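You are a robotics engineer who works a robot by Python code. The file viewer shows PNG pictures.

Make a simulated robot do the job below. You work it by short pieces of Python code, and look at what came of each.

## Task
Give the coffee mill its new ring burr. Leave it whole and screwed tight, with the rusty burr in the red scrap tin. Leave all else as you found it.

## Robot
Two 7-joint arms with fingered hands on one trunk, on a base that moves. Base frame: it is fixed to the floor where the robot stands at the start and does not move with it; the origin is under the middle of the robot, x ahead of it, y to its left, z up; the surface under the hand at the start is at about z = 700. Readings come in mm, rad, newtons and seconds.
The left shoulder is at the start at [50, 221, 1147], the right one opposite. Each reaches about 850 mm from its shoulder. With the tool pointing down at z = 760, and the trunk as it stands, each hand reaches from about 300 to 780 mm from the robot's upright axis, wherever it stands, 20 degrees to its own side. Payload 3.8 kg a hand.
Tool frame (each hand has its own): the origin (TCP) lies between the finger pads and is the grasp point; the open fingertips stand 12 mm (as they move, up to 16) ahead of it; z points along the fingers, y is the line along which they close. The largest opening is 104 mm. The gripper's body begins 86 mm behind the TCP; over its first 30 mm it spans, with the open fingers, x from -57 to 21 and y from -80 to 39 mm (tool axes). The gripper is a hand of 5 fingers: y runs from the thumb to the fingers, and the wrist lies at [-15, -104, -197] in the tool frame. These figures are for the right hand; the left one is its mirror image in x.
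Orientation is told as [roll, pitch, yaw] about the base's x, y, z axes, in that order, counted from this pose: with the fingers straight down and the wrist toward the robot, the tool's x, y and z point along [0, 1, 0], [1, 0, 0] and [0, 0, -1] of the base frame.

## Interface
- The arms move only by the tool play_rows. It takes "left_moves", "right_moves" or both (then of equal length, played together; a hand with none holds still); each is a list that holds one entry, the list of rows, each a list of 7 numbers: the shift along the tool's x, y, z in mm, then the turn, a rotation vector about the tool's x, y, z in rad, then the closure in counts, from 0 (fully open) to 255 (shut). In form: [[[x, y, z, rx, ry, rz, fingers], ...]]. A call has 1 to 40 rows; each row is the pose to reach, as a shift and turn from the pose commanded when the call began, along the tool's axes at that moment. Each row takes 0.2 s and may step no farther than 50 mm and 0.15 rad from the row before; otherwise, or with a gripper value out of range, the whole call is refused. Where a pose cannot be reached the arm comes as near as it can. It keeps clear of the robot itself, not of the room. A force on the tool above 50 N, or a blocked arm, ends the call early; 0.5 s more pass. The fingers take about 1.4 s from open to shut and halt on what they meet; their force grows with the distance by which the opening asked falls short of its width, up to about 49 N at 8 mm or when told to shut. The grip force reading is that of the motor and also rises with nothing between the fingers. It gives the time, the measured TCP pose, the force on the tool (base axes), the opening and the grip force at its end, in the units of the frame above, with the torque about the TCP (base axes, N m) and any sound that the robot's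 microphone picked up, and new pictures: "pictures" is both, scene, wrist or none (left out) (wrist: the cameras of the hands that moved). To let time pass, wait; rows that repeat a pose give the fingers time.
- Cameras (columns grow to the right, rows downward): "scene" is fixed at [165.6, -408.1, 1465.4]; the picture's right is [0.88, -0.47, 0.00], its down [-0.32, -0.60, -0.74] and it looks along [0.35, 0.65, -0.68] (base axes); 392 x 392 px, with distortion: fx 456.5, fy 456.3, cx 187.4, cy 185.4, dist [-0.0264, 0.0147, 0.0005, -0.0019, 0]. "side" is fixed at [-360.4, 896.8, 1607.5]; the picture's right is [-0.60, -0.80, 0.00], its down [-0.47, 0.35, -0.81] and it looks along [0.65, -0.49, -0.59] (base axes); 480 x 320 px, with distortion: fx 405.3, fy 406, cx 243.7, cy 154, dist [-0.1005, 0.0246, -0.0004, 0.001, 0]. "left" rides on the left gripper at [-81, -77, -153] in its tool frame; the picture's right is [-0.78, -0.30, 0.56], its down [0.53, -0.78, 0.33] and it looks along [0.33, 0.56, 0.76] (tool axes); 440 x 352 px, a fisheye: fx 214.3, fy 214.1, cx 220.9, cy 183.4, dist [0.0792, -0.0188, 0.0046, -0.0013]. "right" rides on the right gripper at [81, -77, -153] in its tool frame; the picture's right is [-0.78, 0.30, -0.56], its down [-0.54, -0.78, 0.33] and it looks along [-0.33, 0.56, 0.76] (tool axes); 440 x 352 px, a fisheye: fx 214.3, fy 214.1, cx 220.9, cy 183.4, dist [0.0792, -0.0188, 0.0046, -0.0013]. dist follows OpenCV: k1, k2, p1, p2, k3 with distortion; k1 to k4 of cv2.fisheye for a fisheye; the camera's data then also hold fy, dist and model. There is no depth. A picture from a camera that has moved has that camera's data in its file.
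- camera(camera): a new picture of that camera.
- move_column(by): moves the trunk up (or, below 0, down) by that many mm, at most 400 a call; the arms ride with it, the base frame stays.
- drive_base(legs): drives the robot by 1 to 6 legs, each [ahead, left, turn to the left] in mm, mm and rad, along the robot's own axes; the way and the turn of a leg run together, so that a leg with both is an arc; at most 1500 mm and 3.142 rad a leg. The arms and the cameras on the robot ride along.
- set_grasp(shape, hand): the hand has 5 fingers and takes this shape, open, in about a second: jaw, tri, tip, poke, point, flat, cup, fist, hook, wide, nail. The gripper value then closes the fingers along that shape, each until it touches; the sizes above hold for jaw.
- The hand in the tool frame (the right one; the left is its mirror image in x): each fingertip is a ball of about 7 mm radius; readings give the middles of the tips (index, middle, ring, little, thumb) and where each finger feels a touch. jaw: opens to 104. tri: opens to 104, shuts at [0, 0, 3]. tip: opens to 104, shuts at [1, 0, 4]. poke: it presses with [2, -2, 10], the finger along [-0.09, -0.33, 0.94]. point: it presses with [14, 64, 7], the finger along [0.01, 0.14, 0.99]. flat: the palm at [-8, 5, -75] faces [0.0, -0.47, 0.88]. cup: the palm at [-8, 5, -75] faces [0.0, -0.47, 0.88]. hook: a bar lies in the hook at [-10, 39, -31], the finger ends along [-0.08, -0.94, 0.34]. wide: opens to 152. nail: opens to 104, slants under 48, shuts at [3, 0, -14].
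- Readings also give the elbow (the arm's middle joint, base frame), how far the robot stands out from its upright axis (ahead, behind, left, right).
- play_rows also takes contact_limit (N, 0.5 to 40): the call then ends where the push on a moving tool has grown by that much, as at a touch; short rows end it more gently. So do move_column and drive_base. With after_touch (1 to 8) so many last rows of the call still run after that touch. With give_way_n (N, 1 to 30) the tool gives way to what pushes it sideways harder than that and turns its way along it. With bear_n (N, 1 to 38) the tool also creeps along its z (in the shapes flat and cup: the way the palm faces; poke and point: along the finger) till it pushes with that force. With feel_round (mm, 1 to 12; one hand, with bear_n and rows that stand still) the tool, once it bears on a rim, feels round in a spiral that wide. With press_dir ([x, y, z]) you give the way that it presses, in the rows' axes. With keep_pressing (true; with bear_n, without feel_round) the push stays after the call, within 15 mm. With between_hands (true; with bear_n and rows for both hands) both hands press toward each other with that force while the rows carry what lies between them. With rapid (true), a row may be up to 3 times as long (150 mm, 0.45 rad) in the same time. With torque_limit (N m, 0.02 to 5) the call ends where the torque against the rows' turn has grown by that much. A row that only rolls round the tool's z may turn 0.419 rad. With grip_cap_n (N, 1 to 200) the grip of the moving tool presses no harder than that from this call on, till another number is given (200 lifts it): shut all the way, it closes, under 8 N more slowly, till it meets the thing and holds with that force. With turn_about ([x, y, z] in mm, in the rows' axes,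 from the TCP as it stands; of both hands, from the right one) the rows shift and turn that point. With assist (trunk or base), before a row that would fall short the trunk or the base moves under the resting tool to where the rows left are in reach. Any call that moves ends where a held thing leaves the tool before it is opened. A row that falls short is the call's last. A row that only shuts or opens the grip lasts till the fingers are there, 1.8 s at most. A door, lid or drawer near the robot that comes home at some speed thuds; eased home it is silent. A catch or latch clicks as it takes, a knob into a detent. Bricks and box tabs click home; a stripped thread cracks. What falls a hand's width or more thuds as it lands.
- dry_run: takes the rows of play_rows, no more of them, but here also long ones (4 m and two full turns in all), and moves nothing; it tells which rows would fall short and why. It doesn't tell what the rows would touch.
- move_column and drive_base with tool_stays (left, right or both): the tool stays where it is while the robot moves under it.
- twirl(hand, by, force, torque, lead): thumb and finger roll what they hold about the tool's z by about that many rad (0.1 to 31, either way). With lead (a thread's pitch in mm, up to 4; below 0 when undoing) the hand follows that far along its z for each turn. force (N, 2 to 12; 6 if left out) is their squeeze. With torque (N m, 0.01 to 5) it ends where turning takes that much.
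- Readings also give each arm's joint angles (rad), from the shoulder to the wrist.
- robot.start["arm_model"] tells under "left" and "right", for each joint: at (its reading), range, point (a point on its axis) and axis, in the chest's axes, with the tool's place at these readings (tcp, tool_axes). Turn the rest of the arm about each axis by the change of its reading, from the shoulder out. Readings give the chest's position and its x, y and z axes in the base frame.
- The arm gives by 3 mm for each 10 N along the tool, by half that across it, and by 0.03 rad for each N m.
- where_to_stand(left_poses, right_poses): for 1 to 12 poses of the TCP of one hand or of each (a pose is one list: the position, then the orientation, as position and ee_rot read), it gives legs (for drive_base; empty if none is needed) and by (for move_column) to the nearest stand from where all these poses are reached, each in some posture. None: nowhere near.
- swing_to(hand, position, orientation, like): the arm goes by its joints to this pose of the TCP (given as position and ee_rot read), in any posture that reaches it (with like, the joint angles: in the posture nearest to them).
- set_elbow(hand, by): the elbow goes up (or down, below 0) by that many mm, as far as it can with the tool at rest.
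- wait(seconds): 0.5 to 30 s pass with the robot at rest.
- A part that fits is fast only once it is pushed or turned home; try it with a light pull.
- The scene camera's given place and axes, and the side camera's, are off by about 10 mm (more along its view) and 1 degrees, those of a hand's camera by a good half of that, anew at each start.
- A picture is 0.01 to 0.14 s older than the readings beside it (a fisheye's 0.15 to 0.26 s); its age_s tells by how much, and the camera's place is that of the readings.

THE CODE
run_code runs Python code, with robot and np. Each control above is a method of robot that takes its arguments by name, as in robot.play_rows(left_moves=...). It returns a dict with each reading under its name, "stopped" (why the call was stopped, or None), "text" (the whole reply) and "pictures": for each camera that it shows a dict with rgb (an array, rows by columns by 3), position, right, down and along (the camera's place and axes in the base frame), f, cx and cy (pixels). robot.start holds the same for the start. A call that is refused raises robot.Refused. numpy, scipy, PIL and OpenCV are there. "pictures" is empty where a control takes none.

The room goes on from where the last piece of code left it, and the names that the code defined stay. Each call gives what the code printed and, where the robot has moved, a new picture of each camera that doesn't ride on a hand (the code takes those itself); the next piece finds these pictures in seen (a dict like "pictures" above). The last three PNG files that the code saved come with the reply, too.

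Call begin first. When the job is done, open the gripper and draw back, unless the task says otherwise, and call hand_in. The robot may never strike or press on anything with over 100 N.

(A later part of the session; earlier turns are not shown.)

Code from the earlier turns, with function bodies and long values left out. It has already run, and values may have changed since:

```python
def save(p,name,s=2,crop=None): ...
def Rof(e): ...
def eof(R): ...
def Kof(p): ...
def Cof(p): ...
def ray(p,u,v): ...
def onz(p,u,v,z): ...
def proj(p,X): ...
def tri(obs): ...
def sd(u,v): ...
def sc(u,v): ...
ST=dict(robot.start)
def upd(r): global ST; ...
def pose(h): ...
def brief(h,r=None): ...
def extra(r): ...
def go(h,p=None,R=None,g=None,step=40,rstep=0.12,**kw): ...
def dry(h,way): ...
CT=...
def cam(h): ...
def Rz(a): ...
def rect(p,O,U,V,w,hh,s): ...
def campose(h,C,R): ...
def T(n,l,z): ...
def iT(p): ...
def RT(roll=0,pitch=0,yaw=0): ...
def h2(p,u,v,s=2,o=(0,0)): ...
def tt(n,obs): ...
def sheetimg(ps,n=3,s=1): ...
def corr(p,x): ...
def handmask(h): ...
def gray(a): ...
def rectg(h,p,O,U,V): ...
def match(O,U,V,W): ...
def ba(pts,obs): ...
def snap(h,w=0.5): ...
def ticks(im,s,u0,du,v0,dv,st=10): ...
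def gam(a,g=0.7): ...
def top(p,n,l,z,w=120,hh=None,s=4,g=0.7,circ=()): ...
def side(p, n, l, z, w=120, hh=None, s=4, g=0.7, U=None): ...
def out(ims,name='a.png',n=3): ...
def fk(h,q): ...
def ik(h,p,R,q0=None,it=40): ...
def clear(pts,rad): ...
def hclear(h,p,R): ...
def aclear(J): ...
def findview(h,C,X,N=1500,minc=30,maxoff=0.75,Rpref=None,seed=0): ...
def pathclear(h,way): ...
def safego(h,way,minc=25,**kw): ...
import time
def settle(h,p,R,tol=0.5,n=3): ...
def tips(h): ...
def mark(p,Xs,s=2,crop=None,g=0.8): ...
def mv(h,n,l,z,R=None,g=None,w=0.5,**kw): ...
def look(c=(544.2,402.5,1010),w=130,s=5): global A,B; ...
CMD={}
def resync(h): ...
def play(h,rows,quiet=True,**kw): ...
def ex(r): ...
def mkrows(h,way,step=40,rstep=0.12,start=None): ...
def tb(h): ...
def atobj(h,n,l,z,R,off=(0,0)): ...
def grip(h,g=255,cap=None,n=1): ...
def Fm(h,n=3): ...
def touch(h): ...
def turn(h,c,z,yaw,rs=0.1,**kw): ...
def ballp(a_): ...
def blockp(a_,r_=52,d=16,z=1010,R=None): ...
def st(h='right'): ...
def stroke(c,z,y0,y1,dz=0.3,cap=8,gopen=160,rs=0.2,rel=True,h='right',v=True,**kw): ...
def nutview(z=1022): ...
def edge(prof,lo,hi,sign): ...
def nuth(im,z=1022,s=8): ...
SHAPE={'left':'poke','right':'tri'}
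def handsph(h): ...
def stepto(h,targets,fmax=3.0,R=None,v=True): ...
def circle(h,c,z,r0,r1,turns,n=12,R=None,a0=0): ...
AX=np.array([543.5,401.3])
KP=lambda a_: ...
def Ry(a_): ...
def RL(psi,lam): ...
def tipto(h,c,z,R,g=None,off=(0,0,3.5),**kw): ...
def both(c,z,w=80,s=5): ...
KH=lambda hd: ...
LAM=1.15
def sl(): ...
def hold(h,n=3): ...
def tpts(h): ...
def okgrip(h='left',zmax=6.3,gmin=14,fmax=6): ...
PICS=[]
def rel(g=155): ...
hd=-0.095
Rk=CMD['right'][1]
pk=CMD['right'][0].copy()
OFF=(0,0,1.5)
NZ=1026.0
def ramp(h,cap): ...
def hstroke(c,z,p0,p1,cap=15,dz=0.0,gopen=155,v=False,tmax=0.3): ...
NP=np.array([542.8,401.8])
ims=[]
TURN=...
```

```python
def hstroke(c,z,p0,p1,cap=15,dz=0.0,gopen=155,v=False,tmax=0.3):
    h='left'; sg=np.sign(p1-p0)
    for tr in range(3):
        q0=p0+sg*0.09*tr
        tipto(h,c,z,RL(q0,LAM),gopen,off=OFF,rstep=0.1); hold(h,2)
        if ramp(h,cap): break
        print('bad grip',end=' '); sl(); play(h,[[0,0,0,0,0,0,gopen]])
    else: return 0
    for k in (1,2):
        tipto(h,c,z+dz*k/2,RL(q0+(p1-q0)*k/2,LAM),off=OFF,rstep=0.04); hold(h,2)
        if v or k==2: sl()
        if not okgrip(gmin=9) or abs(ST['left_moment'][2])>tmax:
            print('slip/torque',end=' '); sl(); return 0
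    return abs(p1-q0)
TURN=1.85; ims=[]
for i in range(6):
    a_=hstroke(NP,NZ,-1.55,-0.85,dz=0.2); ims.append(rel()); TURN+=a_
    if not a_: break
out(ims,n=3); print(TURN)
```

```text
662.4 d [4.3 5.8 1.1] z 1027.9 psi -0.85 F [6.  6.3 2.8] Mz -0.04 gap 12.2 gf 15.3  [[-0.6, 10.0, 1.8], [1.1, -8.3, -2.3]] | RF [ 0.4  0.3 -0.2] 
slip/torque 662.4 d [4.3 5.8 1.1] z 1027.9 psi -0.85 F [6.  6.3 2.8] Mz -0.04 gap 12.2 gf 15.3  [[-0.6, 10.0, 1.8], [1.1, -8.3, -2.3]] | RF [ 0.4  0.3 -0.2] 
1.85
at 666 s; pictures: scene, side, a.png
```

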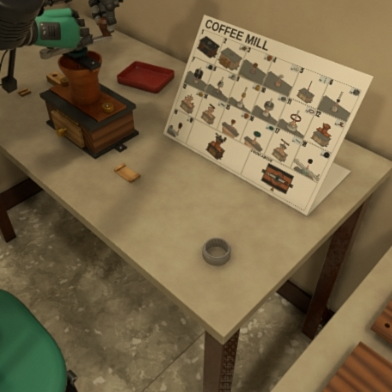

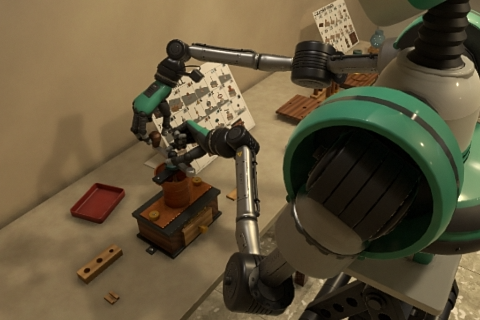

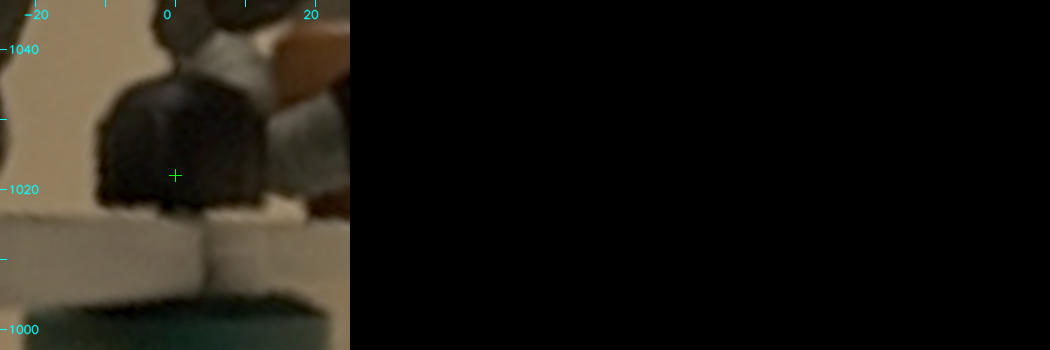

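```python
TURN=2.5; OFF=(0,0,2.5)
tipto('left',NP,1027,RL(-1.55,LAM),155,off=OFF,rstep=0.1); hold('left',2); sl()
print(ramp('left',22)); sl()
for psi in np.arange(-1.48,-0.8,0.07):
    t0=ST['time_s']; tipto('left',NP,1027,RL(psi,LAM),off=OFF,rstep=0.024); dt=ST['time_s']-t0; hold('left',2); sl(); print('        dt',round(dt,1),[ST['left_fingertips'][i] for i in (0,4)],ST['left_moment'])
    if np.linalg.norm(ST['left_ft_force'])>7: break
out(both(AX,1022,70,5)+[rel()])
```

```text
668.4 d [ 0.4  0.7 -0.4] z 1027.6 psi -1.56 F [-0.2 -0.3 -0.8] Mz 0.02 gap 40.4 gf 0.0 None | RF [-0.5  0.5 -0.2] 
True
672.4 d [ 0.5  0.5 -0. ] z 1028.0 psi -1.56 F [ 0.4 -0.4  1.9] Mz 0.0 gap 12.2 gf 22.1  [[-1.7, 11.0, 3.5], [-0.4, -14.0, 3.5]] | RF [-0.4 -0.2 -0.6] 
673.9 d [1.  0.8 1.2] z 1029.2 psi -1.49 F [ 0.6 -0.6  1.6] Mz 0.01 gap 11.3 gf 22.7  [[-1.1, 11.2, 4.4], [-0.1, -13.8, 3.4]] | RF [ 0.2  0.2 -0.7] 
        dt 1.0 [[-0.8, 12.2, 3.9], [-0.5, -15.3, 3.2]] [-0.03, -0.02, 0.01]
675.2 d [ 0.5 -0.1  1.2] z 1029.2 psi -1.42 F [-0.2 -0.4 -0.3] Mz 0.0 gap 11.3 gf 22.3  [[-1.2, 11.6, 3.7], [0.1, -12.8, 3.5]] | RF [-0.2  0.6 -0.4] 
        dt 0.9 [[-1.4, 10.8, 4.3], [-0.5, -15.3, 3.2]] [-0.03, -0.01, 0.0]
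676.7 d [0.3 0.2 1.4] z 1029.4 psi -1.34 F [ 0.5  0.9 -0.3] Mz -0.01 gap 11.1 gf 22.1  [[-1.3, 10.9, 3.4], [-0.3, -13.2, 2.8]] | RF [-0.5  0.6  0.1] 
        dt 1.1 [[-1.4, 10.8, 4.3], [-0.5, -15.3, 3.2]] [-0.03, -0.02, -0.01]
678.7 d [0.5 0.5 0.9] z 1028.9 psi -1.28 F [ 0.5 -0.4  0.8] Mz 0.02 gap 11.1 gf 22.3  [[-1.0, 11.0, 4.9], [-0.1, -12.7, 3.3]] | RF [-0.1 -0.6  0.8] 
        dt 1.3 [[-1.4, 10.8, 4.3], [-0.5, -15.3, 3.2]] [-0.01, -0.04, 0.02]
680.0 d [ 1.2 -1.1 -0.6] z 1027.4 psi -1.21 F [ 1.1 -0.7  1.2] Mz -0.04 gap 11.0 gf 21.6  [[-1.4, 10.3, 3.9], [0.1, -12.7, 1.5]] | RF [ 0.3 -0.6  1. ] 
        dt 0.8 [[-1.4, 10.8, 4.3], [-0.3, -14.9, 2.1]] [-0.01, -0.05, -0.04]
681.6 d [ 1.  -0.8  1.6] z 1029.6 psi -1.14 F [-0.4 -0.6  1.8] Mz -0.06 gap 11.0 gf 22.1  [[-1.5, 11.0, 3.8], [-0.1, -14.0, 2.1]] | RF [-0.4  0.   0.3] 
        dt 1.1 [[-1.4, 10.8, 4.3], [-0.3, -14.9, 2.1]] [-0.01, -0.03, -0.06]
683.5 d [ 1.3 -0.4  1.7] z 1029.7 psi -1.07 F [ 1.  -0.2  2.4] Mz -0.03 gap 11.0 gf 21.7  [[-2.0, 10.6, 3.9], [-0.8, -13.5, 1.7]] | RF [-0.3  0.6 -0.3] 
        dt 1.3 [[-1.4, 10.8, 4.3], [-0.2, -14.9, 2.7]] [-0.02, -0.05, -0.03]
685.1 d [ 1.5 -0.2  1.7] z 1029.7 psi -1.0 F [ 0.4 -0.7  2.2] Mz -0.04 gap 11.0 gf 22.5  [[-1.2, 10.4, 3.6], [-0.1, -13.1, 1.7]] | RF [-0.3 -0.   0.7] 
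        dt 1.0 [[-1.4, 10.8, 4.3], [-0.2, -14.9, 2.7]] [0.0, -0.03, -0.04]
686.4 d [ 0.2 -0.5 -0.3] z 1027.7 psi -0.93 F [-0.4 -1.2  1.7] Mz 0.0 gap 11.0 gf 22.1  [[-0.4, 10.6, 3.5], [0.9, -12.2, 2.5]] | RF [-0.5  0.8 -0.9] 
        dt 0.8 [[-1.4, 10.8, 4.3], [-0.2, -14.9, 2.7]] [-0.04, -0.06, 0.0]
687.7 d [ 0.5 -0.5 -0.3] z 1027.7 psi -0.86 F [-0.1  0.6  1.5] Mz -0.04 gap 11.0 gf 22.5  [[-1.6, 11.2, 3.6], [0.4, -13.3, 1.8]] | RF [-0.6  0.6  0.6] 
        dt 0.9 [[-1.4, 10.8, 4.3], [-0.2, -14.9, 2.7]] [0.03, 0.0, -0.04]
at 690 s; pictures: scene, side, a.png
```

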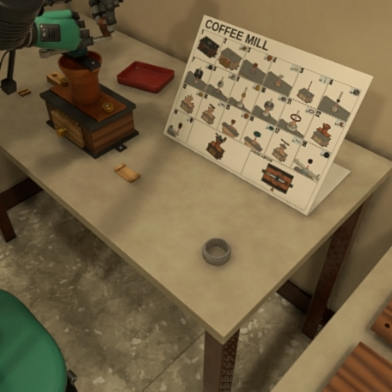

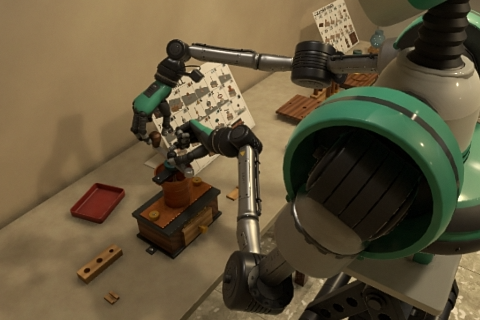

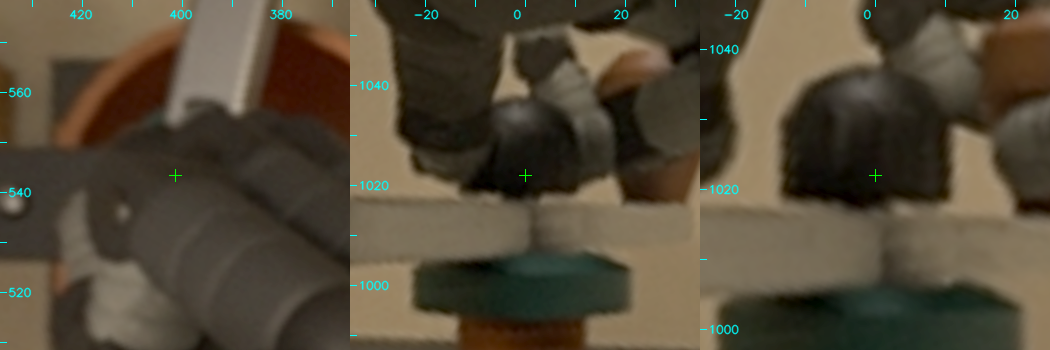

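```python
def hstroke(c,z,p0,p1,cap=22,dz=0.0,gopen=155,v=False,tmax=0.3,nseg=3,rs=0.025):
    h='left'; sg=np.sign(p1-p0)
    for tr in range(3):
        q0=p0+sg*0.09*tr
        tipto(h,c,z,RL(q0,LAM),gopen,off=OFF,rstep=0.1); hold(h,2)
        if ramp(h,cap): break
        print('bad grip',end=' '); sl(); play(h,[[0,0,0,0,0,0,gopen]])
    else: return 0
    for k in range(1,nseg+1):
        tipto(h,c,z+dz*k/nseg,RL(q0+(p1-q0)*k/nseg,LAM),off=OFF,rstep=rs); hold(h,2)
        if v or k==nseg: sl()
        if not okgrip(gmin=7) or abs(ST['left_moment'][2])>tmax:
            print('slip/torque',end=' '); sl(); return -abs(p1-q0)*k/nseg
    return abs(p1-q0)
TURN=3.2; ims=[]; NZ=1026.5; t0=time.time()
for i in range(6):
    a_=hstroke(NP,NZ,-1.58,-0.8,dz=0.35); ims.append(rel()); TURN+=abs(a_); NZ+=0.3
    if a_<=0: break
out(ims,n=3); print(TURN,time.time()-t0)
```

```text
706.8 d [-0.1 -0.4 -0.3] z 1027.6 psi -0.81 F [ 0.8  0.5 -1.8] Mz -0.03 gap 16.4 gf 22.2  [[-0.2, 11.0, 4.6], [-0.3, -12.7, 3.0]] | RF [-0.9 -0.3 -0.7] 
724.7 d [ 1.6 -0.   0.3] z 1028.5 psi -0.8 F [ 2.4  1.9 -1.2] Mz -0.03 gap 14.7 gf 22.0  [[-1.0, 10.7, 2.7], [-1.4, -13.5, 0.6]] | RF [-0.7 -0.1  0.5] 
743.1 d [ 0.6  0.8 -0.2] z 1028.3 psi -0.8 F [2.3 2.2 0.2] Mz -0.03 gap 15.3 gf 21.7  [[-0.7, 11.5, 2.9], [-1.4, -12.4, 1.7]] | RF [0.2 0.  0.1] 
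761.6 d [ 0.7 -1.2 -0.3] z 1028.5 psi -0.8 F [-0.  -0.4  0.7] Mz 0.0 gap 14.2 gf 22.0  [[-0.2, 11.3, 3.9], [-0.1, -14.6, 2.9]] | RF [-0.3  0.6  0.7] 
779.3 d [1.2 1.5 0.5] z 1029.6 psi -0.81 F [ 1.1  2.7 -0.8] Mz -0.01 gap 17.5 gf 21.6  [[-0.1, 11.0, 2.6], [-1.1, -11.8, 0.9]] | RF [ 1.  -0.5  0.1] 
797.7 d [ 1.8  1.1 -0.7] z 1028.7 psi -0.8 F [4.1 2.2 1.4] Mz -0.03 gap 16.4 gf 21.7  [[-1.2, 11.2, 2.2], [-2.5, -11.3, 2.0]] | RF [-0.1 -0.4  0. ] 
7.880000000000002 572.655268907547
at 800 s; pictures: scene, side, a.png
```

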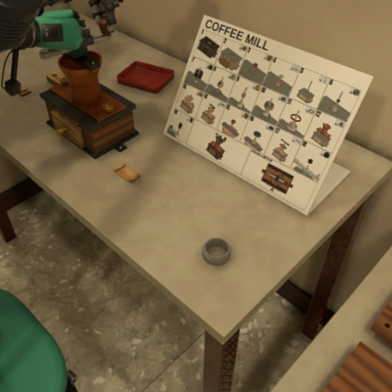

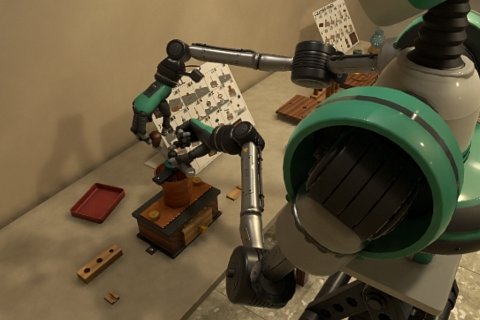

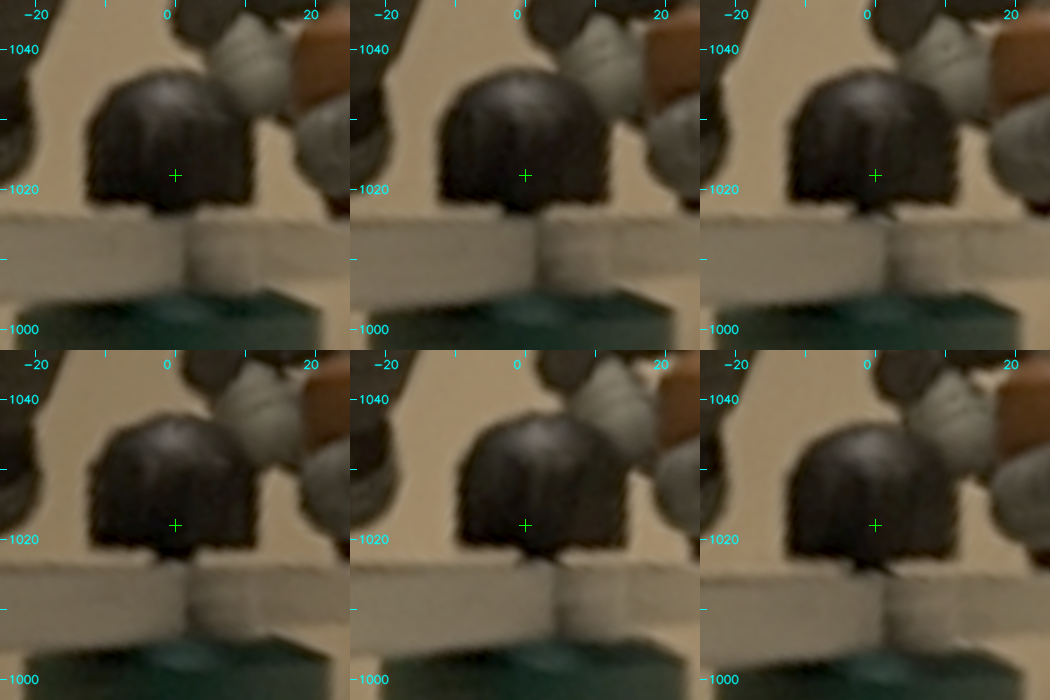

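```python
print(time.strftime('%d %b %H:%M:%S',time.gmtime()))
t0=time.time(); upd(robot.wait(seconds=0.5)); t1=time.time(); upd(robot.wait(seconds=2.5)); t2=time.time(); p=cam('left'); t3=time.time(); hold('left',1); t4=time.time()
print(t1-t0,t2-t1,t3-t2,t4-t3)
def gapm(A):
    im=side(A,*AX,1020,40,20,10,g=1.0).astype(float).mean(2)
    row=im[30:60].mean(0); xs=np.where(row[40:360]<45)[0]+40; xc=int((xs.min()+xs.max())/2)
    col=np.r_[im[:,xc-95:xc-60].T].mean(0)
    return xc/10-20,col
import matplotlib; matplotlib.use('Agg'); import matplotlib.pyplot as plt
plt.figure(figsize=(8,5))
for i,A in enumerate(PICS[-7:]):
    xc,col=gapm(A); plt.plot(1030-np.arange(len(col))/10,col,label=str(i))
plt.legend(); plt.xlim(1011,1023); plt.savefig('a.png')
```

```text
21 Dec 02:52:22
2.750202178955078 11.484013795852661 1.1456093788146973 1.684535264968872
Traceback (most recent call last):
  File "code87", line 10, in <module>
    import matplotlib; matplotlib.use('Agg'); import matplotlib.pyplot as plt
    ^^^^^^^^^^^^^^^^^
ModuleNotFoundError: No module named 'matplotlib'
at 803 s; pictures: scene, side
```

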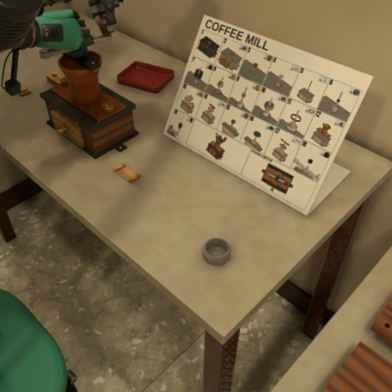

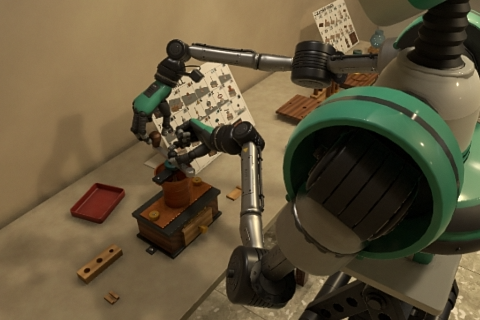

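```python
tipto('left',(510,410),1070,RL(-1.2,LAM),155,off=OFF)
RO=RT(0,-0.7,-0.25); go('left',T(500,420,1080),RO,0)
upd(robot.set_grasp(shape='poke',hand='left')); SHAPE['left']='poke'; print(ST['left_fingertips']); tb('left')
TIPL=np.array(ST['left_fingertips'][0])
def pk_(c,z,R=None): 
    R=RO if R is None else R
    return T(c[0],c[1],z)-R@TIPL
go('left',pk_(NP,1058),RO,0); hold('left',2); tb('left'); print(iT(tips('left')[0]))
A=snap('left',0);B=snap('right',0); out([top(B,*AX,1035,80,80,6),side(A,*AX,1035,80,80,6)],n=2)
```

```text
[[-1.0, 6.1, 5.1], [9.3, -3.7, -42.4], [24.8, -7.9, -49.8], [38.0, -9.2, -56.8], [-9.5, -0.2, -38.3]]
left T [ 499.1  419.1 1078.8] d [-0.9 -0.9 -1.2] e [-0.006, -0.706, -0.247] F [-0.   0.9  0. ] M [-0.04, -0.01, 0.02] gap 0.1 gf 0.0 stop None
left T [ 536.2  404.  1058.5] d [ 0.9 -0.8  0.5] e [-0.007, -0.703, -0.246] F [ 0.6 -0.3  0.2] M [-0.02, -0.01, 0.01] gap 0.1 gf 0.0 stop None
[ 538.8  401.6 1057.3]
at 811 s; pictures: scene, side, a.png
```

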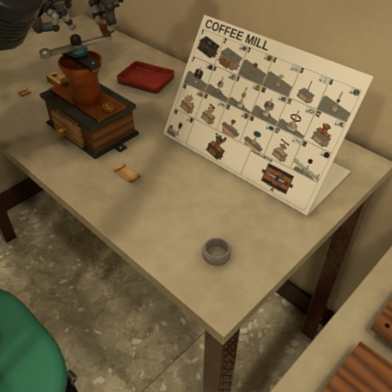

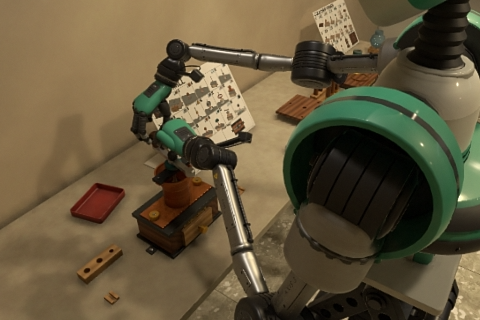

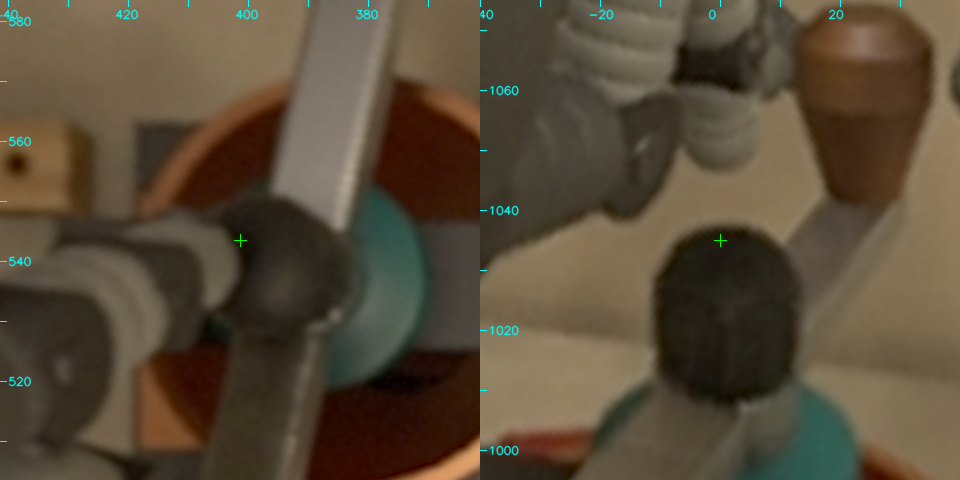

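```python
TIPL=np.array(ST['left_fingertips'][0]); print(TIPL)
CMD['left']=(CMD['left'][0]+T(0.5,-0.8,0),CMD['left'][1])
RHO=8.0
def orb(c,a_,rho): return np.array(c)+rho*np.array([np.cos(a_),np.sin(a_)])
go('left',pk_(orb(AX,np.pi,RHO),1049),RO,0)
for z in np.arange(1045,1034,-1.5):
    go('left',pk_(orb(AX,np.pi,RHO),z),RO,0); hold('left',2); F=iT(ST['left_ft_force']); print(z,F,touch('left'),iT(tips('left')[0]))
    if F[2]>4: break
ZO=z
for k in range(4):
    play('left',mkrows('left',[(pk_(orb(AX,np.pi+np.pi/2*k+np.pi/8*j,RHO),ZO),RO,0) for j in (1,2,3,4)]))
    F=iT(ST['left_ft_force']); print(k,F,ST['left_moment'][2],touch('left'),iT(tips('left')[0])[:2]-AX,tips('left')[0][2],'RF',iT(ST['right_ft_force']))
    if np.linalg.norm(F)>10: break
A=snap('left',0);B=snap('right',0); out([top(B,*AX,1035,80,80,6),side(A,*AX,1035,80,80,6)],n=2)
```

```text
[-1.7  1.6  2.9]
1045.0 [-0.6  0.6  0.7] None [ 535.3  401.3 1044.5]
1043.5 [0.6 0.3 0.5]  [[-1.5, -1.1, 8.8], -, -, -, -] [ 535.6  400.9 1043.7]
1042.0 [-0.9  0.3  2.3]  [[-1.5, 0.0, 7.5], -, -, -, -] [ 535.6  401.1 1042.1]
1040.5 [1.4 0.2 4.1]  [[-2.1, 1.3, 10.6], -, -, -, -] [ 532.8  402.5 1041.2]
0 [-2.7  2.3  7.6] -0.01  [[1.2, -1.5, 8.4], -, -, -, -] [-4.8 -5.7] 1042.3679188605522 RF [-0.2  0.4  0.3]
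1 [-3.5 -2.3  8.3] -0.03  [[-0.7, -4.0, 7.7], -, -, -, -] [-0.1 -1.9] 1043.004433955163 RF [-0.2  0.9  0. ]
2 [ 0.7 -0.7  3.9] 0.01  [[-4.1, -1.2, 8.7], -, -, -, -] [-4.1  6.6] 1043.900915564736 RF [ 0.4  0.7 -0.5]
3 [-1.2 -0.   0.6] 0.0  [[1.3, 0.6, 9.6], -, -, -, -] [-12.7  -0.9] 1039.1020828762662 RF [-0.   0.9  0.7]
at 820 s; pictures: scene, side, a.png
```

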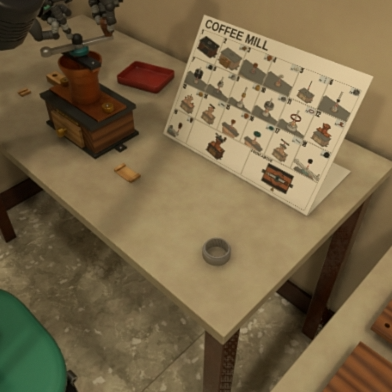

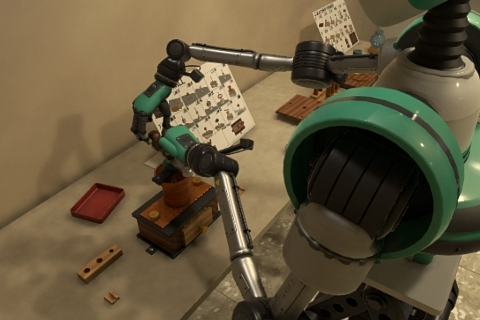

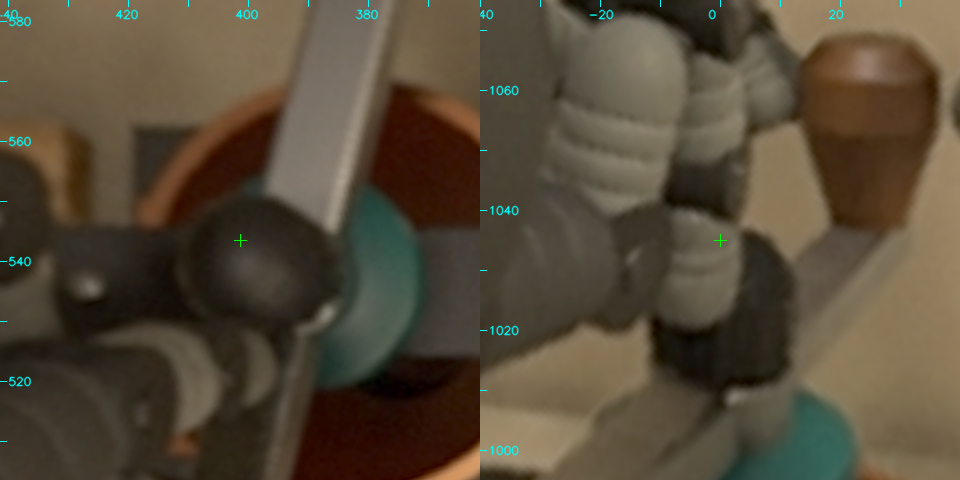

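```python
go('left',T(500,420,1085),RO,0); upd(robot.set_grasp(shape='tip',hand='left')); SHAPE['left']='tip'
PSI=-1.5; RH=RL(PSI,LAM)
play('left',mkrows('left',[(T(500,405,1060),RH,172)]))
C0=np.array([542.6,401.0]); ZR=1027.5
tipto('left',C0,ZR,RH,172,contact_limit=3); hold('left',2); sl(); print(ST['left_fingertips'])
def loopway(C,z,R,D,rho,ccw=True,th=(-0.8,0.45),n=4,free=24,dz=0.0):
    s=iT(R[:,1])[:2]; s/=np.linalg.norm(s); f=iT(R[:,2])[:2]; f/=np.linalg.norm(f)
    ths=np.linspace(th[0],th[1],n)
    P=[(rho*np.sin(t),rho*np.cos(t)-D/2) for t in ths]          # index pass, forward
    P+=[(rho*np.sin(th[1])+1,0.0)]
    P+=[(rho*np.sin(t),-rho*np.cos(t)+D/2) for t in ths[::-1]]  # thumb pass, back
    P+=[(rho*np.sin(th[0])-2,0.0)]
    P=P[-1:]+P
    if (f[0]*s[1]-f[1]*s[0]<0)!=ccw: P=[(a_,-b_) for a_,b_ in P]
    return [(T(*(np.array(C)+a_*f+b_*s),z+dz*i/len(P))-R@np.array([0,0,3.5]),R,None) for i,(a_,b_) in enumerate(P)][1:], (T(*(np.array(C)+P[0][0]*f),z)-R@np.array([0,0,3.5]),R,None)
D=ST['left_fingertips'][0][1]-ST['left_fingertips'][4][1]; print(D)
w,w0=loopway(C0,ZR,RH,D,13.0)
play('left',mkrows('left',[w0]))
for q in w:
    play('left',mkrows('left',[q])); sl()
    if np.linalg.norm(ST['left_ft_force'])>12: break
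```

```text
828.4 d [-1.6  0.6 -0. ] z 1028.9 psi -1.5 F [-0.3  0.7  0.2] Mz 0.0 gap 30.6 gf 0.1 None | RF [-0.4  0.4 -0.5] 
[[0.3, 23.2, 3.4], [9.0, -4.1, -46.4], [25.3, -7.3, -56.0], [37.4, -8.3, -62.6], [-0.4, -25.8, 3.7]]
49.0
829.8 d [-1.3 -0.5 -1. ] z 1027.9 psi -1.5 F [ 0.  -1.9  0.3] Mz -0.04 gap 31.5 gf 0.0  [[1.8, 20.3, 9.0], -] | RF [ 0.1 -0.6 -0.1] 
830.4 d [-2.3 -0.5 -0.9] z 1028.0 psi -1.5 F [-1.6 -1.   0. ] Mz -0.02 gap 33.6 gf 0.0  [[2.6, 18.1, 6.7], -] | RF [-0.2  0.6 -0.3] 
831.1 d [-2.8 -2.  -1.3] z 1027.6 psi -1.5 F [-3.1 -3.4  0.7] Mz -0.08 gap 33.6 gf 0.0  [[1.5, 20.3, 6.0], -] | RF [ 0.1  0.4 -0.1] 
831.8 d [ 0.1 -1.  -0.7] z 1028.2 psi -1.5 F [-0.1 -2.4  1.2] Mz -0.03 gap 31.6 gf 0.1  [[-0.2, 22.4, 3.2], -] | RF [ 0.1 -1.3 -0.7] 
832.5 d [-2.  -1.3 -0.4] z 1028.5 psi -1.5 F [0.2 0.4 0.1] Mz 0.01 gap 32.3 gf 0.1 None | RF [-0.4 -0.3 -0.3] 
833.2 d [ 0.2  1.7 -1.2] z 1027.7 psi -1.5 F [-0.2  2.7  0.5] Mz 0.02 gap 32.3 gf 0.2  [-, [0.1, -21.5, 4.2]] | RF [-0.1 -0.3  0.4] 
833.9 d [ 0.6  0.4 -2.1] z 1026.8 psi -1.5 F [0.8 2.2 0.3] Mz 0.02 gap 33.3 gf 0.1  [-, [0.2, -20.3, 2.4]] | RF [-0.5  0.1 -0.3] 
834.6 d [-0.4  2.3 -0.7] z 1028.2 psi -1.5 F [0.8 2.7 0.4] Mz -0.01 gap 30.6 gf 0.0  [-, [0.7, -19.1, 4.7]] | RF [ 0.4 -0.2  0.2] 
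835.2 d [-0.6  1.5 -0.9] z 1028.0 psi -1.5 F [-1.   3.2 -0.2] Mz -0.01 gap 31.2 gf 0.0  [-, [1.5, -19.7, 6.6]] | RF [ 0.1  0.5 -0.2] 
835.8 d [-1.6  0.2 -0.3] z 1028.6 psi -1.5 F [-0.   0.2 -1. ] Mz -0.01 gap 31.7 gf 0.1 None | RF [-0.2  0.1  0. ]
at 836 s; pictures: scene, side
```

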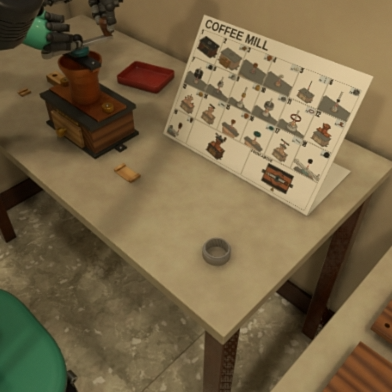

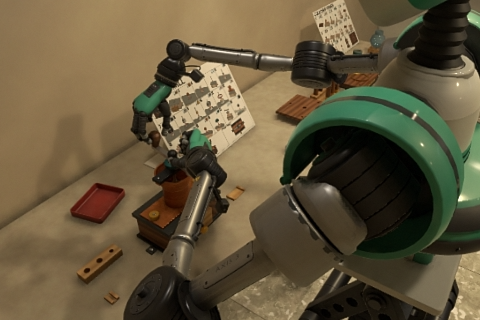

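```python
def loopway(C,z,R,D,rho,dl,ccw=True,th=(-0.75,0.6),n=4,dz=0.0):
    s=iT(R[:,1])[:2]; s/=np.linalg.norm(s); f=iT(R[:,2])[:2]; f/=np.linalg.norm(f)
    ths=np.linspace(th[0],th[1],n)
    P=[(rho*np.sin(t),rho*np.cos(t)-dl-D/2) for t in ths]+[(rho*np.sin(th[1])+1,0.0)]
    P+=[(rho*np.sin(t),-rho*np.cos(t)+dl+D/2) for t in ths[::-1]]+[(rho*np.sin(th[0])-2,0.0)]
    if (f[0]*s[1]-f[1]*s[0]<0)!=ccw: P=[(a_,-b_) for a_,b_ in P]
    return [(T(*(np.array(C)+a_*f+b_*s),z+dz*(i+1)/len(P))-R@np.array([0,0,3.5]),R,None) for i,(a_,b_) in enumerate(P)]
def nv(c=None,z=1022,w=50,s=7):
    A=snap('left',0); PICS.append(A); return side(A,*(AX if c is None else c),z,w,w,s)
C0=np.array([543.6,401.0]); ims=[nv()]
for k in range(2):
    w=loopway(C0,ZR,RH,48,14.5,4.0)
    play('left',mkrows('left',w*3)); sl(); ims.append(nv())
    if np.linalg.norm(ST['left_ft_force'])>5: break
out(ims)
```

```text
842.3 d [ 0.1 -0.6 -0. ] z 1028.9 psi -1.5 F [ 0.8  0.3 -0.3] Mz 0.03 gap 31.9 gf 0.2 None | RF [0.7 0.8 0.1] 
848.8 d [-0.2 -0.6  1.4] z 1030.3 psi -1.5 F [-0.1  0.7  0. ] Mz 0.02 gap 34.8 gf 0.1 None | RF [-0.6 -0.1  0. ]
at 849 s; pictures: scene, side, a.png
```

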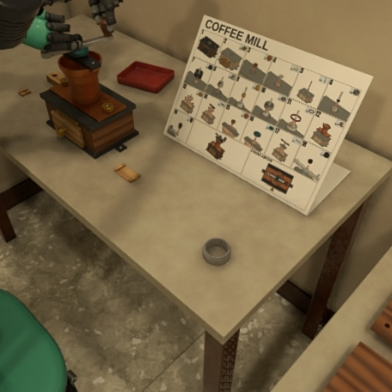

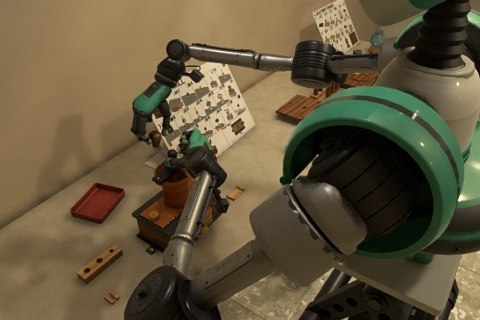

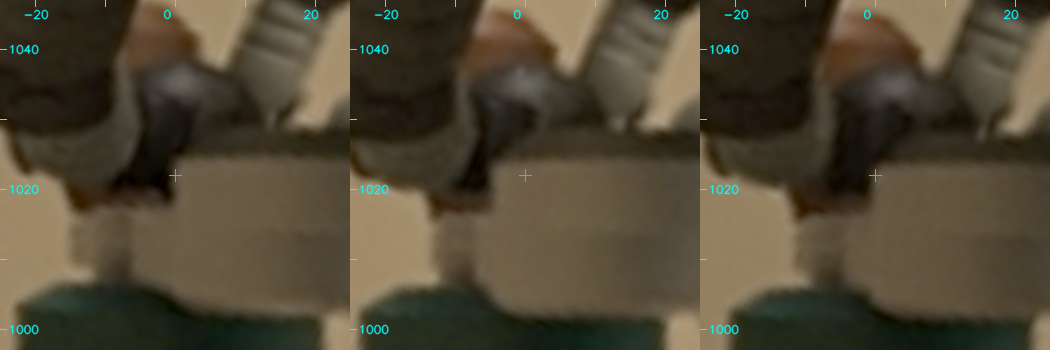

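```python
OFF=(0,0,2.5)
tipto('left',NP,1027,RL(-1.0,LAM),160,off=OFF,rstep=0.1); hold('left',2); ims=[nv()]
print(ramp('left',15)); sl()
tipto('left',NP,1033,RL(-1.0,LAM),off=OFF,step=2); hold('left',3); sl(); ims.append(nv())
tipto('left',NP,1027,RL(-1.0,LAM),off=OFF,step=2); hold('left',3); sl(); ims.append(nv())
out(ims)
```

```text
True
854.4 d [-0.8  0.6  0.1] z 1028.1 psi -1.01 F [0.1 0.6 0.4] Mz 0.01 gap 20.4 gf 14.9  [[-0.1, 13.2, 2.6], [0.1, -10.2, 2.5]] | RF [ 0.1 -0.4  0. ] 
856.0 d [-0.2  0.6 -1.2] z 1032.8 psi -1.01 F [-0.3 -0.7 -3.5] Mz -0.04 gap 20.1 gf 15.2  [[-0.9, 14.2, 2.8], [-0.5, -10.8, 2.7]] | RF [ 0.3  0.1 -0.2] 
857.7 d [-0.8  0.6 -0.9] z 1027.1 psi -1.01 F [ 0.3  1.5 -0.7] Mz -0.01 gap 20.4 gf 15.0  [[-0.2, 13.9, 3.3], [0.8, -10.2, 2.8]] | RF [ 1.4 -0.2  0.1]
at 858 s; pictures: scene, side, a.png
```

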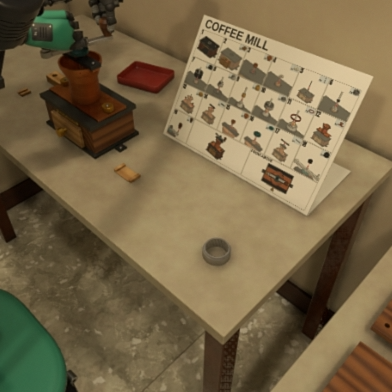

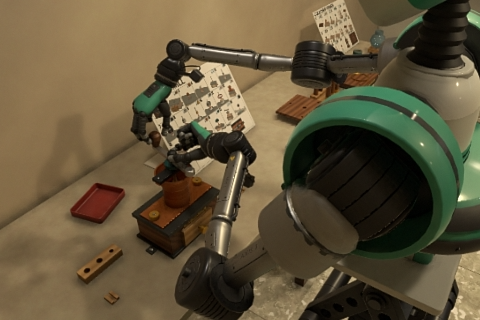

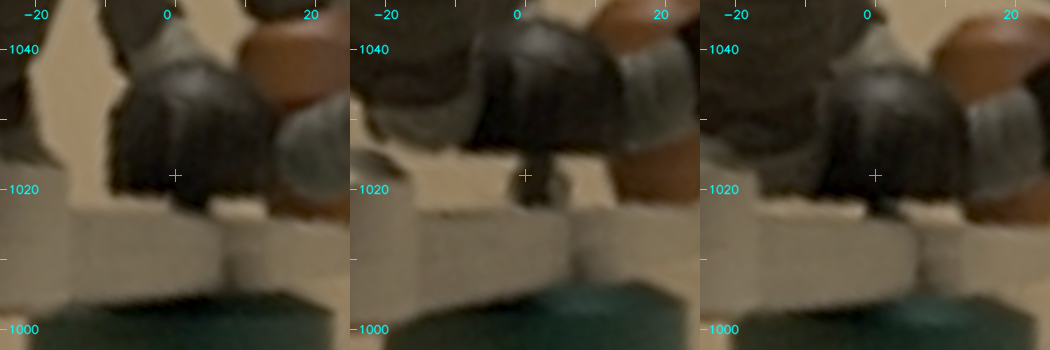

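```python
play('left',[[0,0,0,0,0,0,172]]); RH=RL(-1.05,LAM); C0=np.array([543.3,401.3]); ZR=1027.0
w=loopway(C0,ZR,RH,47,14.5,7.0,n=7)
play('left',mkrows('left',w[-1:])); ims=[nv()]
for sg in (w[:3],w[3:5],w[5:7],w[7:11],w[11:13],w[13:]):
    play('left',mkrows('left',sg,step=6)); sl()
    if np.linalg.norm(ST['left_ft_force'])>14: break
else:
    ims.append(nv())
    for k in range(2): play('left',mkrows('left',w,step=6))
    sl(); ims.append(nv())
out(ims)
```

```text
861.3 d [-1.6 -2.3 -0.2] z 1028.2 psi -1.06 F [-1.6 -6.1  1.3] Mz -0.1 gap 36.8 gf 0.1  [[0.8, 20.9, 5.3], -] | RF [ 0.2  1.4 -1. ] 
862.2 d [-3.5 -4.2  1.4] z 1029.8 psi -1.06 F [-0.9 -7.4 -0.9] Mz -0.14 gap 33.2 gf 0.1  [[1.1, 21.4, 4.9], -] | RF [-0.1  1.3  0.4] 
863.1 d [ 0.1 -4.5 -0.6] z 1027.8 psi -1.06 F [ 3.9 -8.2 -0.2] Mz -0.03 gap 35.5 gf 0.1  [[-0.1, 22.7, 1.5], -] | RF [ 0.2 -0.8  0.7] 
865.7 d [-0.5  4.3  0.6] z 1029.0 psi -1.05 F [-1.2  4.6 -0.1] Mz -0.07 gap 36.2 gf 0.1  [-, [0.2, -21.6, 1.6]] | RF [ 0.6  0.1 -0.8] 
866.6 d [-1.3  5.   0.1] z 1028.5 psi -1.05 F [-1.   6.4  0.3] Mz -0.02 gap 32.9 gf 0.0  [-, [0.1, -21.0, 4.1]] | RF [ 0.8 -0.9 -0.2] 
868.4 d [-0.7  0.2 -0.3] z 1028.1 psi -1.05 F [ 0.5 -0.5  0.6] Mz -0.01 gap 33.8 gf 0.0 None | RF [ 0.1 -1.1  0.2] 
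880.6 d [ 0.  -0.2 -0.2] z 1028.2 psi -1.05 F [-0.3 -0.  -0.1] Mz -0.03 gap 31.8 gf 0.1 None | RF [ 0.4 -0.8 -0.4]
at 881 s; pictures: scene, side, a.png
```

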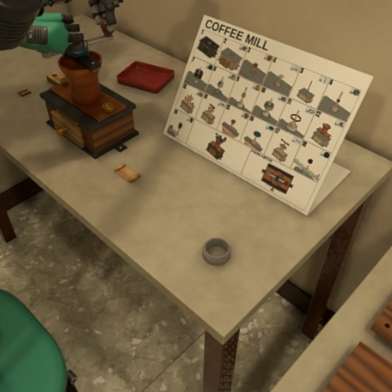

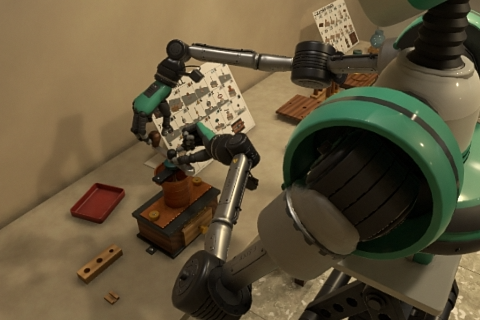

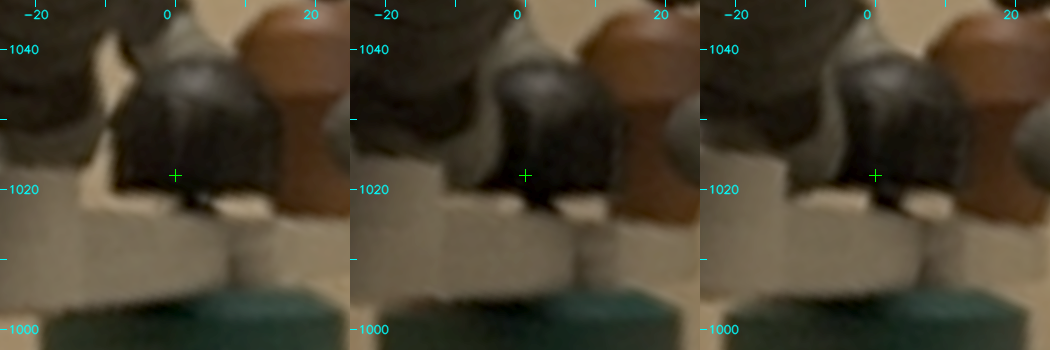

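```python
def roll(C,z,R,nl,rho=14.5,dl=7.0,ccw=True,D=47,n=5,step=9,h='left',th=(-0.75,0.6)):
    w=loopway(C,z,R,D,rho,dl,ccw,th=th,n=n); per=len(mkrows(h,w,step=step,start=w[-1][:2])); k=max(1,38//per); done=0
    while done<nl:
        m=min(k,nl-done); r=play(h,mkrows(h,w*m,step=step)); done+=m
        if r.get('stopped') or np.linalg.norm(r[h+'_ft_force'])>5: print('halt',r.get('stopped')); return False
    return True
def gview(R=None):
    tipto('left',C0,ZR,RH,172,off=(0,0,6)); hold('left',2); return nv(z=1025,w=40,s=10)
ims=[gview()]
for k in range(2):
    t0=ST['time_s']; ok=roll(C0,ZR,RH,3); print(ST['time_s']-t0); ims.append(gview()); ZR+=0.7
    if not ok: break
out(ims)
```

```text
13.399999999999977
13.5
at 911 s; pictures: scene, side, a.png
```

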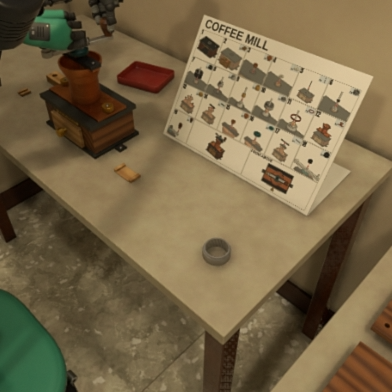

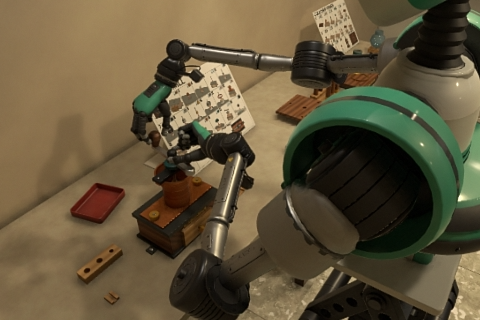

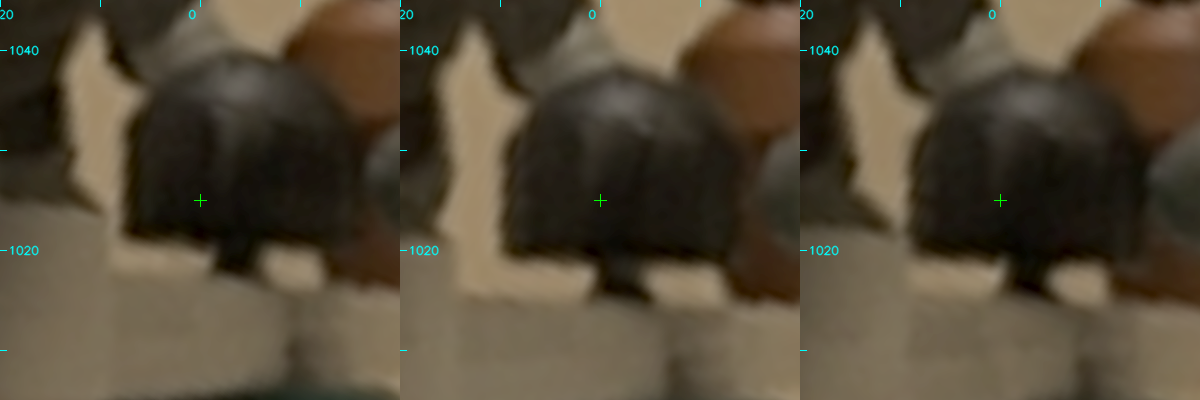

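```python
NP=np.array([543.5,400.5])
tipto('left',NP,1027,RL(-1.05,LAM),165,off=OFF,rstep=0.1); hold('left',2)
print(ramp('left',15)); sl(); ims=[nv(z=1025,w=40,s=10)]
tipto('left',NP,1033,RL(-1.05,LAM),off=OFF,step=2); hold('left',3); sl(); ims.append(nv(z=1025,w=40,s=10))
out(ims)
```

```text
True
915.2 d [0.8 0.1 0.6] z 1028.6 psi -1.05 F [-0.2  0.7  0.6] Mz -0.01 gap 18.6 gf 15.0  [[-0.9, 14.1, 3.6], [-1.0, -10.3, 2.4]] | RF [-0.1 -0.7 -0.8] 
916.9 d [ 0.4  0.7 -0.6] z 1033.4 psi -1.05 F [-0.  -0.4 -0.9] Mz 0.02 gap 17.6 gf 14.8  [[-1.5, 14.1, 4.6], [-1.4, -9.8, 2.7]] | RF [0.2 0.  0.8]
at 917 s; pictures: scene, side, a.png
```

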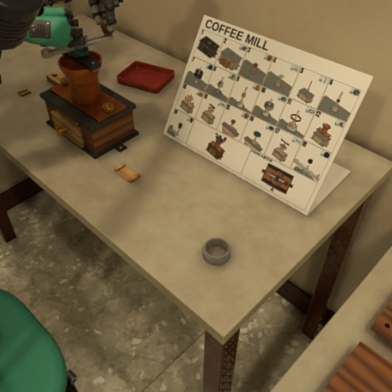

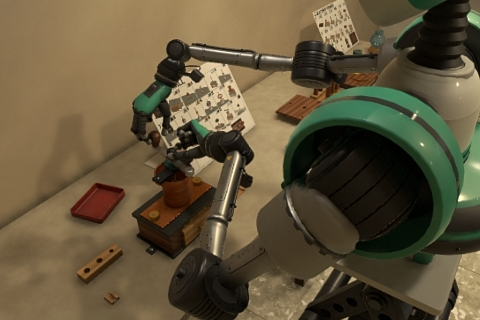

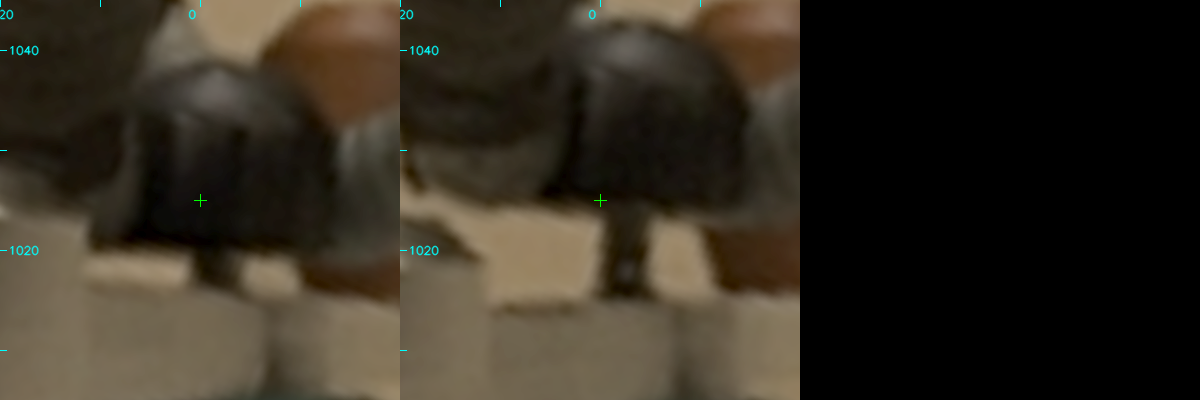

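```python
ims=[]
for z in (1038,1044,1054):
    tipto('left',NP,z,RL(-1.05,LAM),off=OFF,step=3); hold('left',2); sl(); ims.append(nv(z=1035,w=60,s=7))
    if np.linalg.norm(ST['left_ft_force'])>2.5: break
out(ims)
```

```text
918.1 d [-0.   1.9 -0.3] z 1038.7 psi -1.05 F [ 0.2 -0.2 -0.8] Mz 0.0 gap 17.6 gf 14.8  [[-2.3, 14.0, 4.5], [-1.9, -10.9, 3.4]] | RF [-0.9  0.2 -0.4] 
919.4 d [1.1 0.7 1.2] z 1046.2 psi -1.05 F [ 0.1 -0.  -1.1] Mz 0.01 gap 17.6 gf 14.9  [[-2.5, 13.4, 3.4], [-1.1, -10.0, 3.4]] | RF [0.4 0.9 0.2] 
921.0 d [ 0.4 -1.2 -1.1] z 1053.9 psi -1.05 F [ 0.3 -0.5  0.2] Mz 0.0 gap 17.2 gf 15.0  [[-1.8, 13.8, 4.3], [-3.0, -10.1, 2.4]] | RF [-0.3 -0.1 -0.3]
at 921 s; pictures: scene, side, a.png
```

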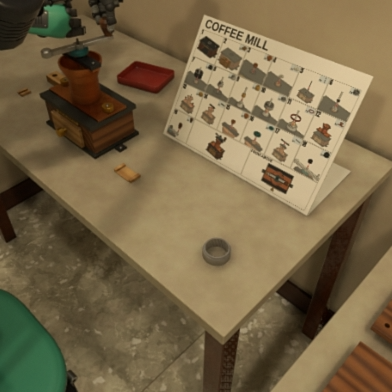

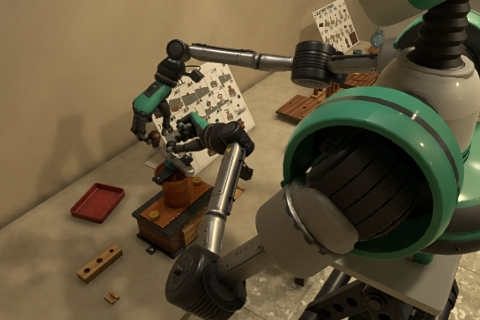

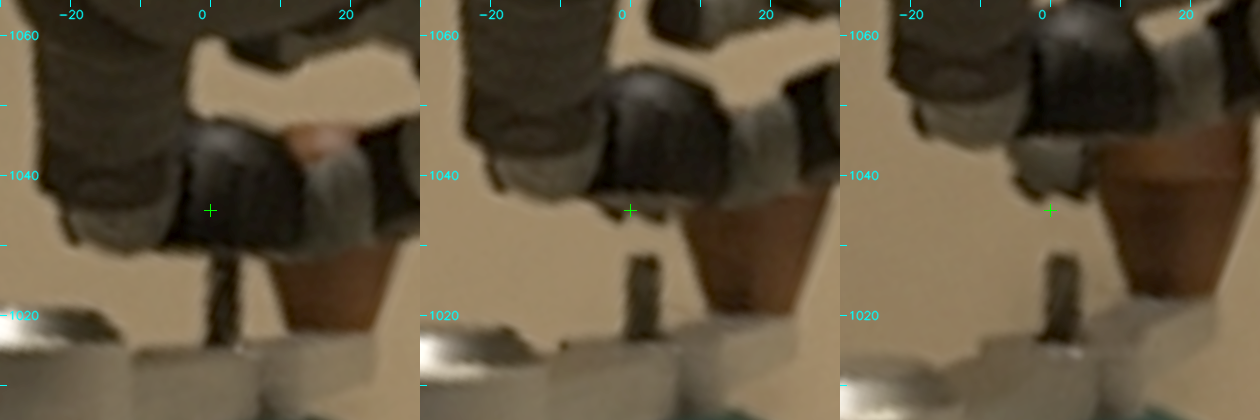

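```python
RN=RL(-1.5,LAM); PN=np.array([440,575.])
def tw(c,z,R,g=None,off=OFF): return (T(c[0],c[1],z)-R@np.array(off),R,g)
way=[tw((500,420),1080,RL(-1.2,LAM)),tw((450,560),1050,RN),tw(PN,900,RN),tw(PN,820,RN)]
dry('left',way+[tw(PN,787,RN)])
q=ST['left_joint angles']
for p,R,g in way+[tw(PN,787,RN)]:
    q,e,J=ik('left',p,R,q); print(np.round(q,2).tolist(),round(e,3),'elbow',iT(J[3][0]),'wrist',iT(J[5][0]),'cam',iT(p+R@CT['left'][0]))
```

```text
every row is in reach
left fingertips at the last pose, as now bent (base frame): [[251.0, 665.0, 784.0], [195.0, 664.0, 818.0], [194.0, 665.0, 837.0], [194.0, 668.0, 848.0], [239.0, 693.0, 783.0]]
[0.59, 0.57, -1.08, 2.1, -0.22, -1.06, -0.24] 0.001 elbow [ 169.   751.1 1117.5] wrist [ 297.8  453.6 1175.4] cam [ 309.   428.3 1069.6]
[0.3, 1.3, -0.87, 2.28, -0.23, -0.32, -0.0] 0.001 elbow [  60.9  891.6 1237.3] wrist [ 266.9  651.7 1145.4] cam [ 270.   624.4 1039.6]
[-0.18, 0.87, -0.54, 1.88, -0.92, -0.0, 0.22] 0.0 elbow [   1.2  828.6 1125.3] wrist [256.8 666.7 995.4] cam [260.  639.4 889.6]
[-0.25, 0.48, -0.31, 1.57, -1.06, 0.31, 0.02] 0.0 elbow [ -26.5  742.  1065.4] wrist [256.8 666.7 915.3] cam [260.  639.4 809.6]
[-0.22, 0.36, -0.25, 1.42, -1.04, 0.41, -0.12] 0.0 elbow [ -21.7  712.  1052.3] wrist [256.8 666.7 882.4] cam [260.  639.4 776.6]
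at 921 s; pictures: scene, side
```

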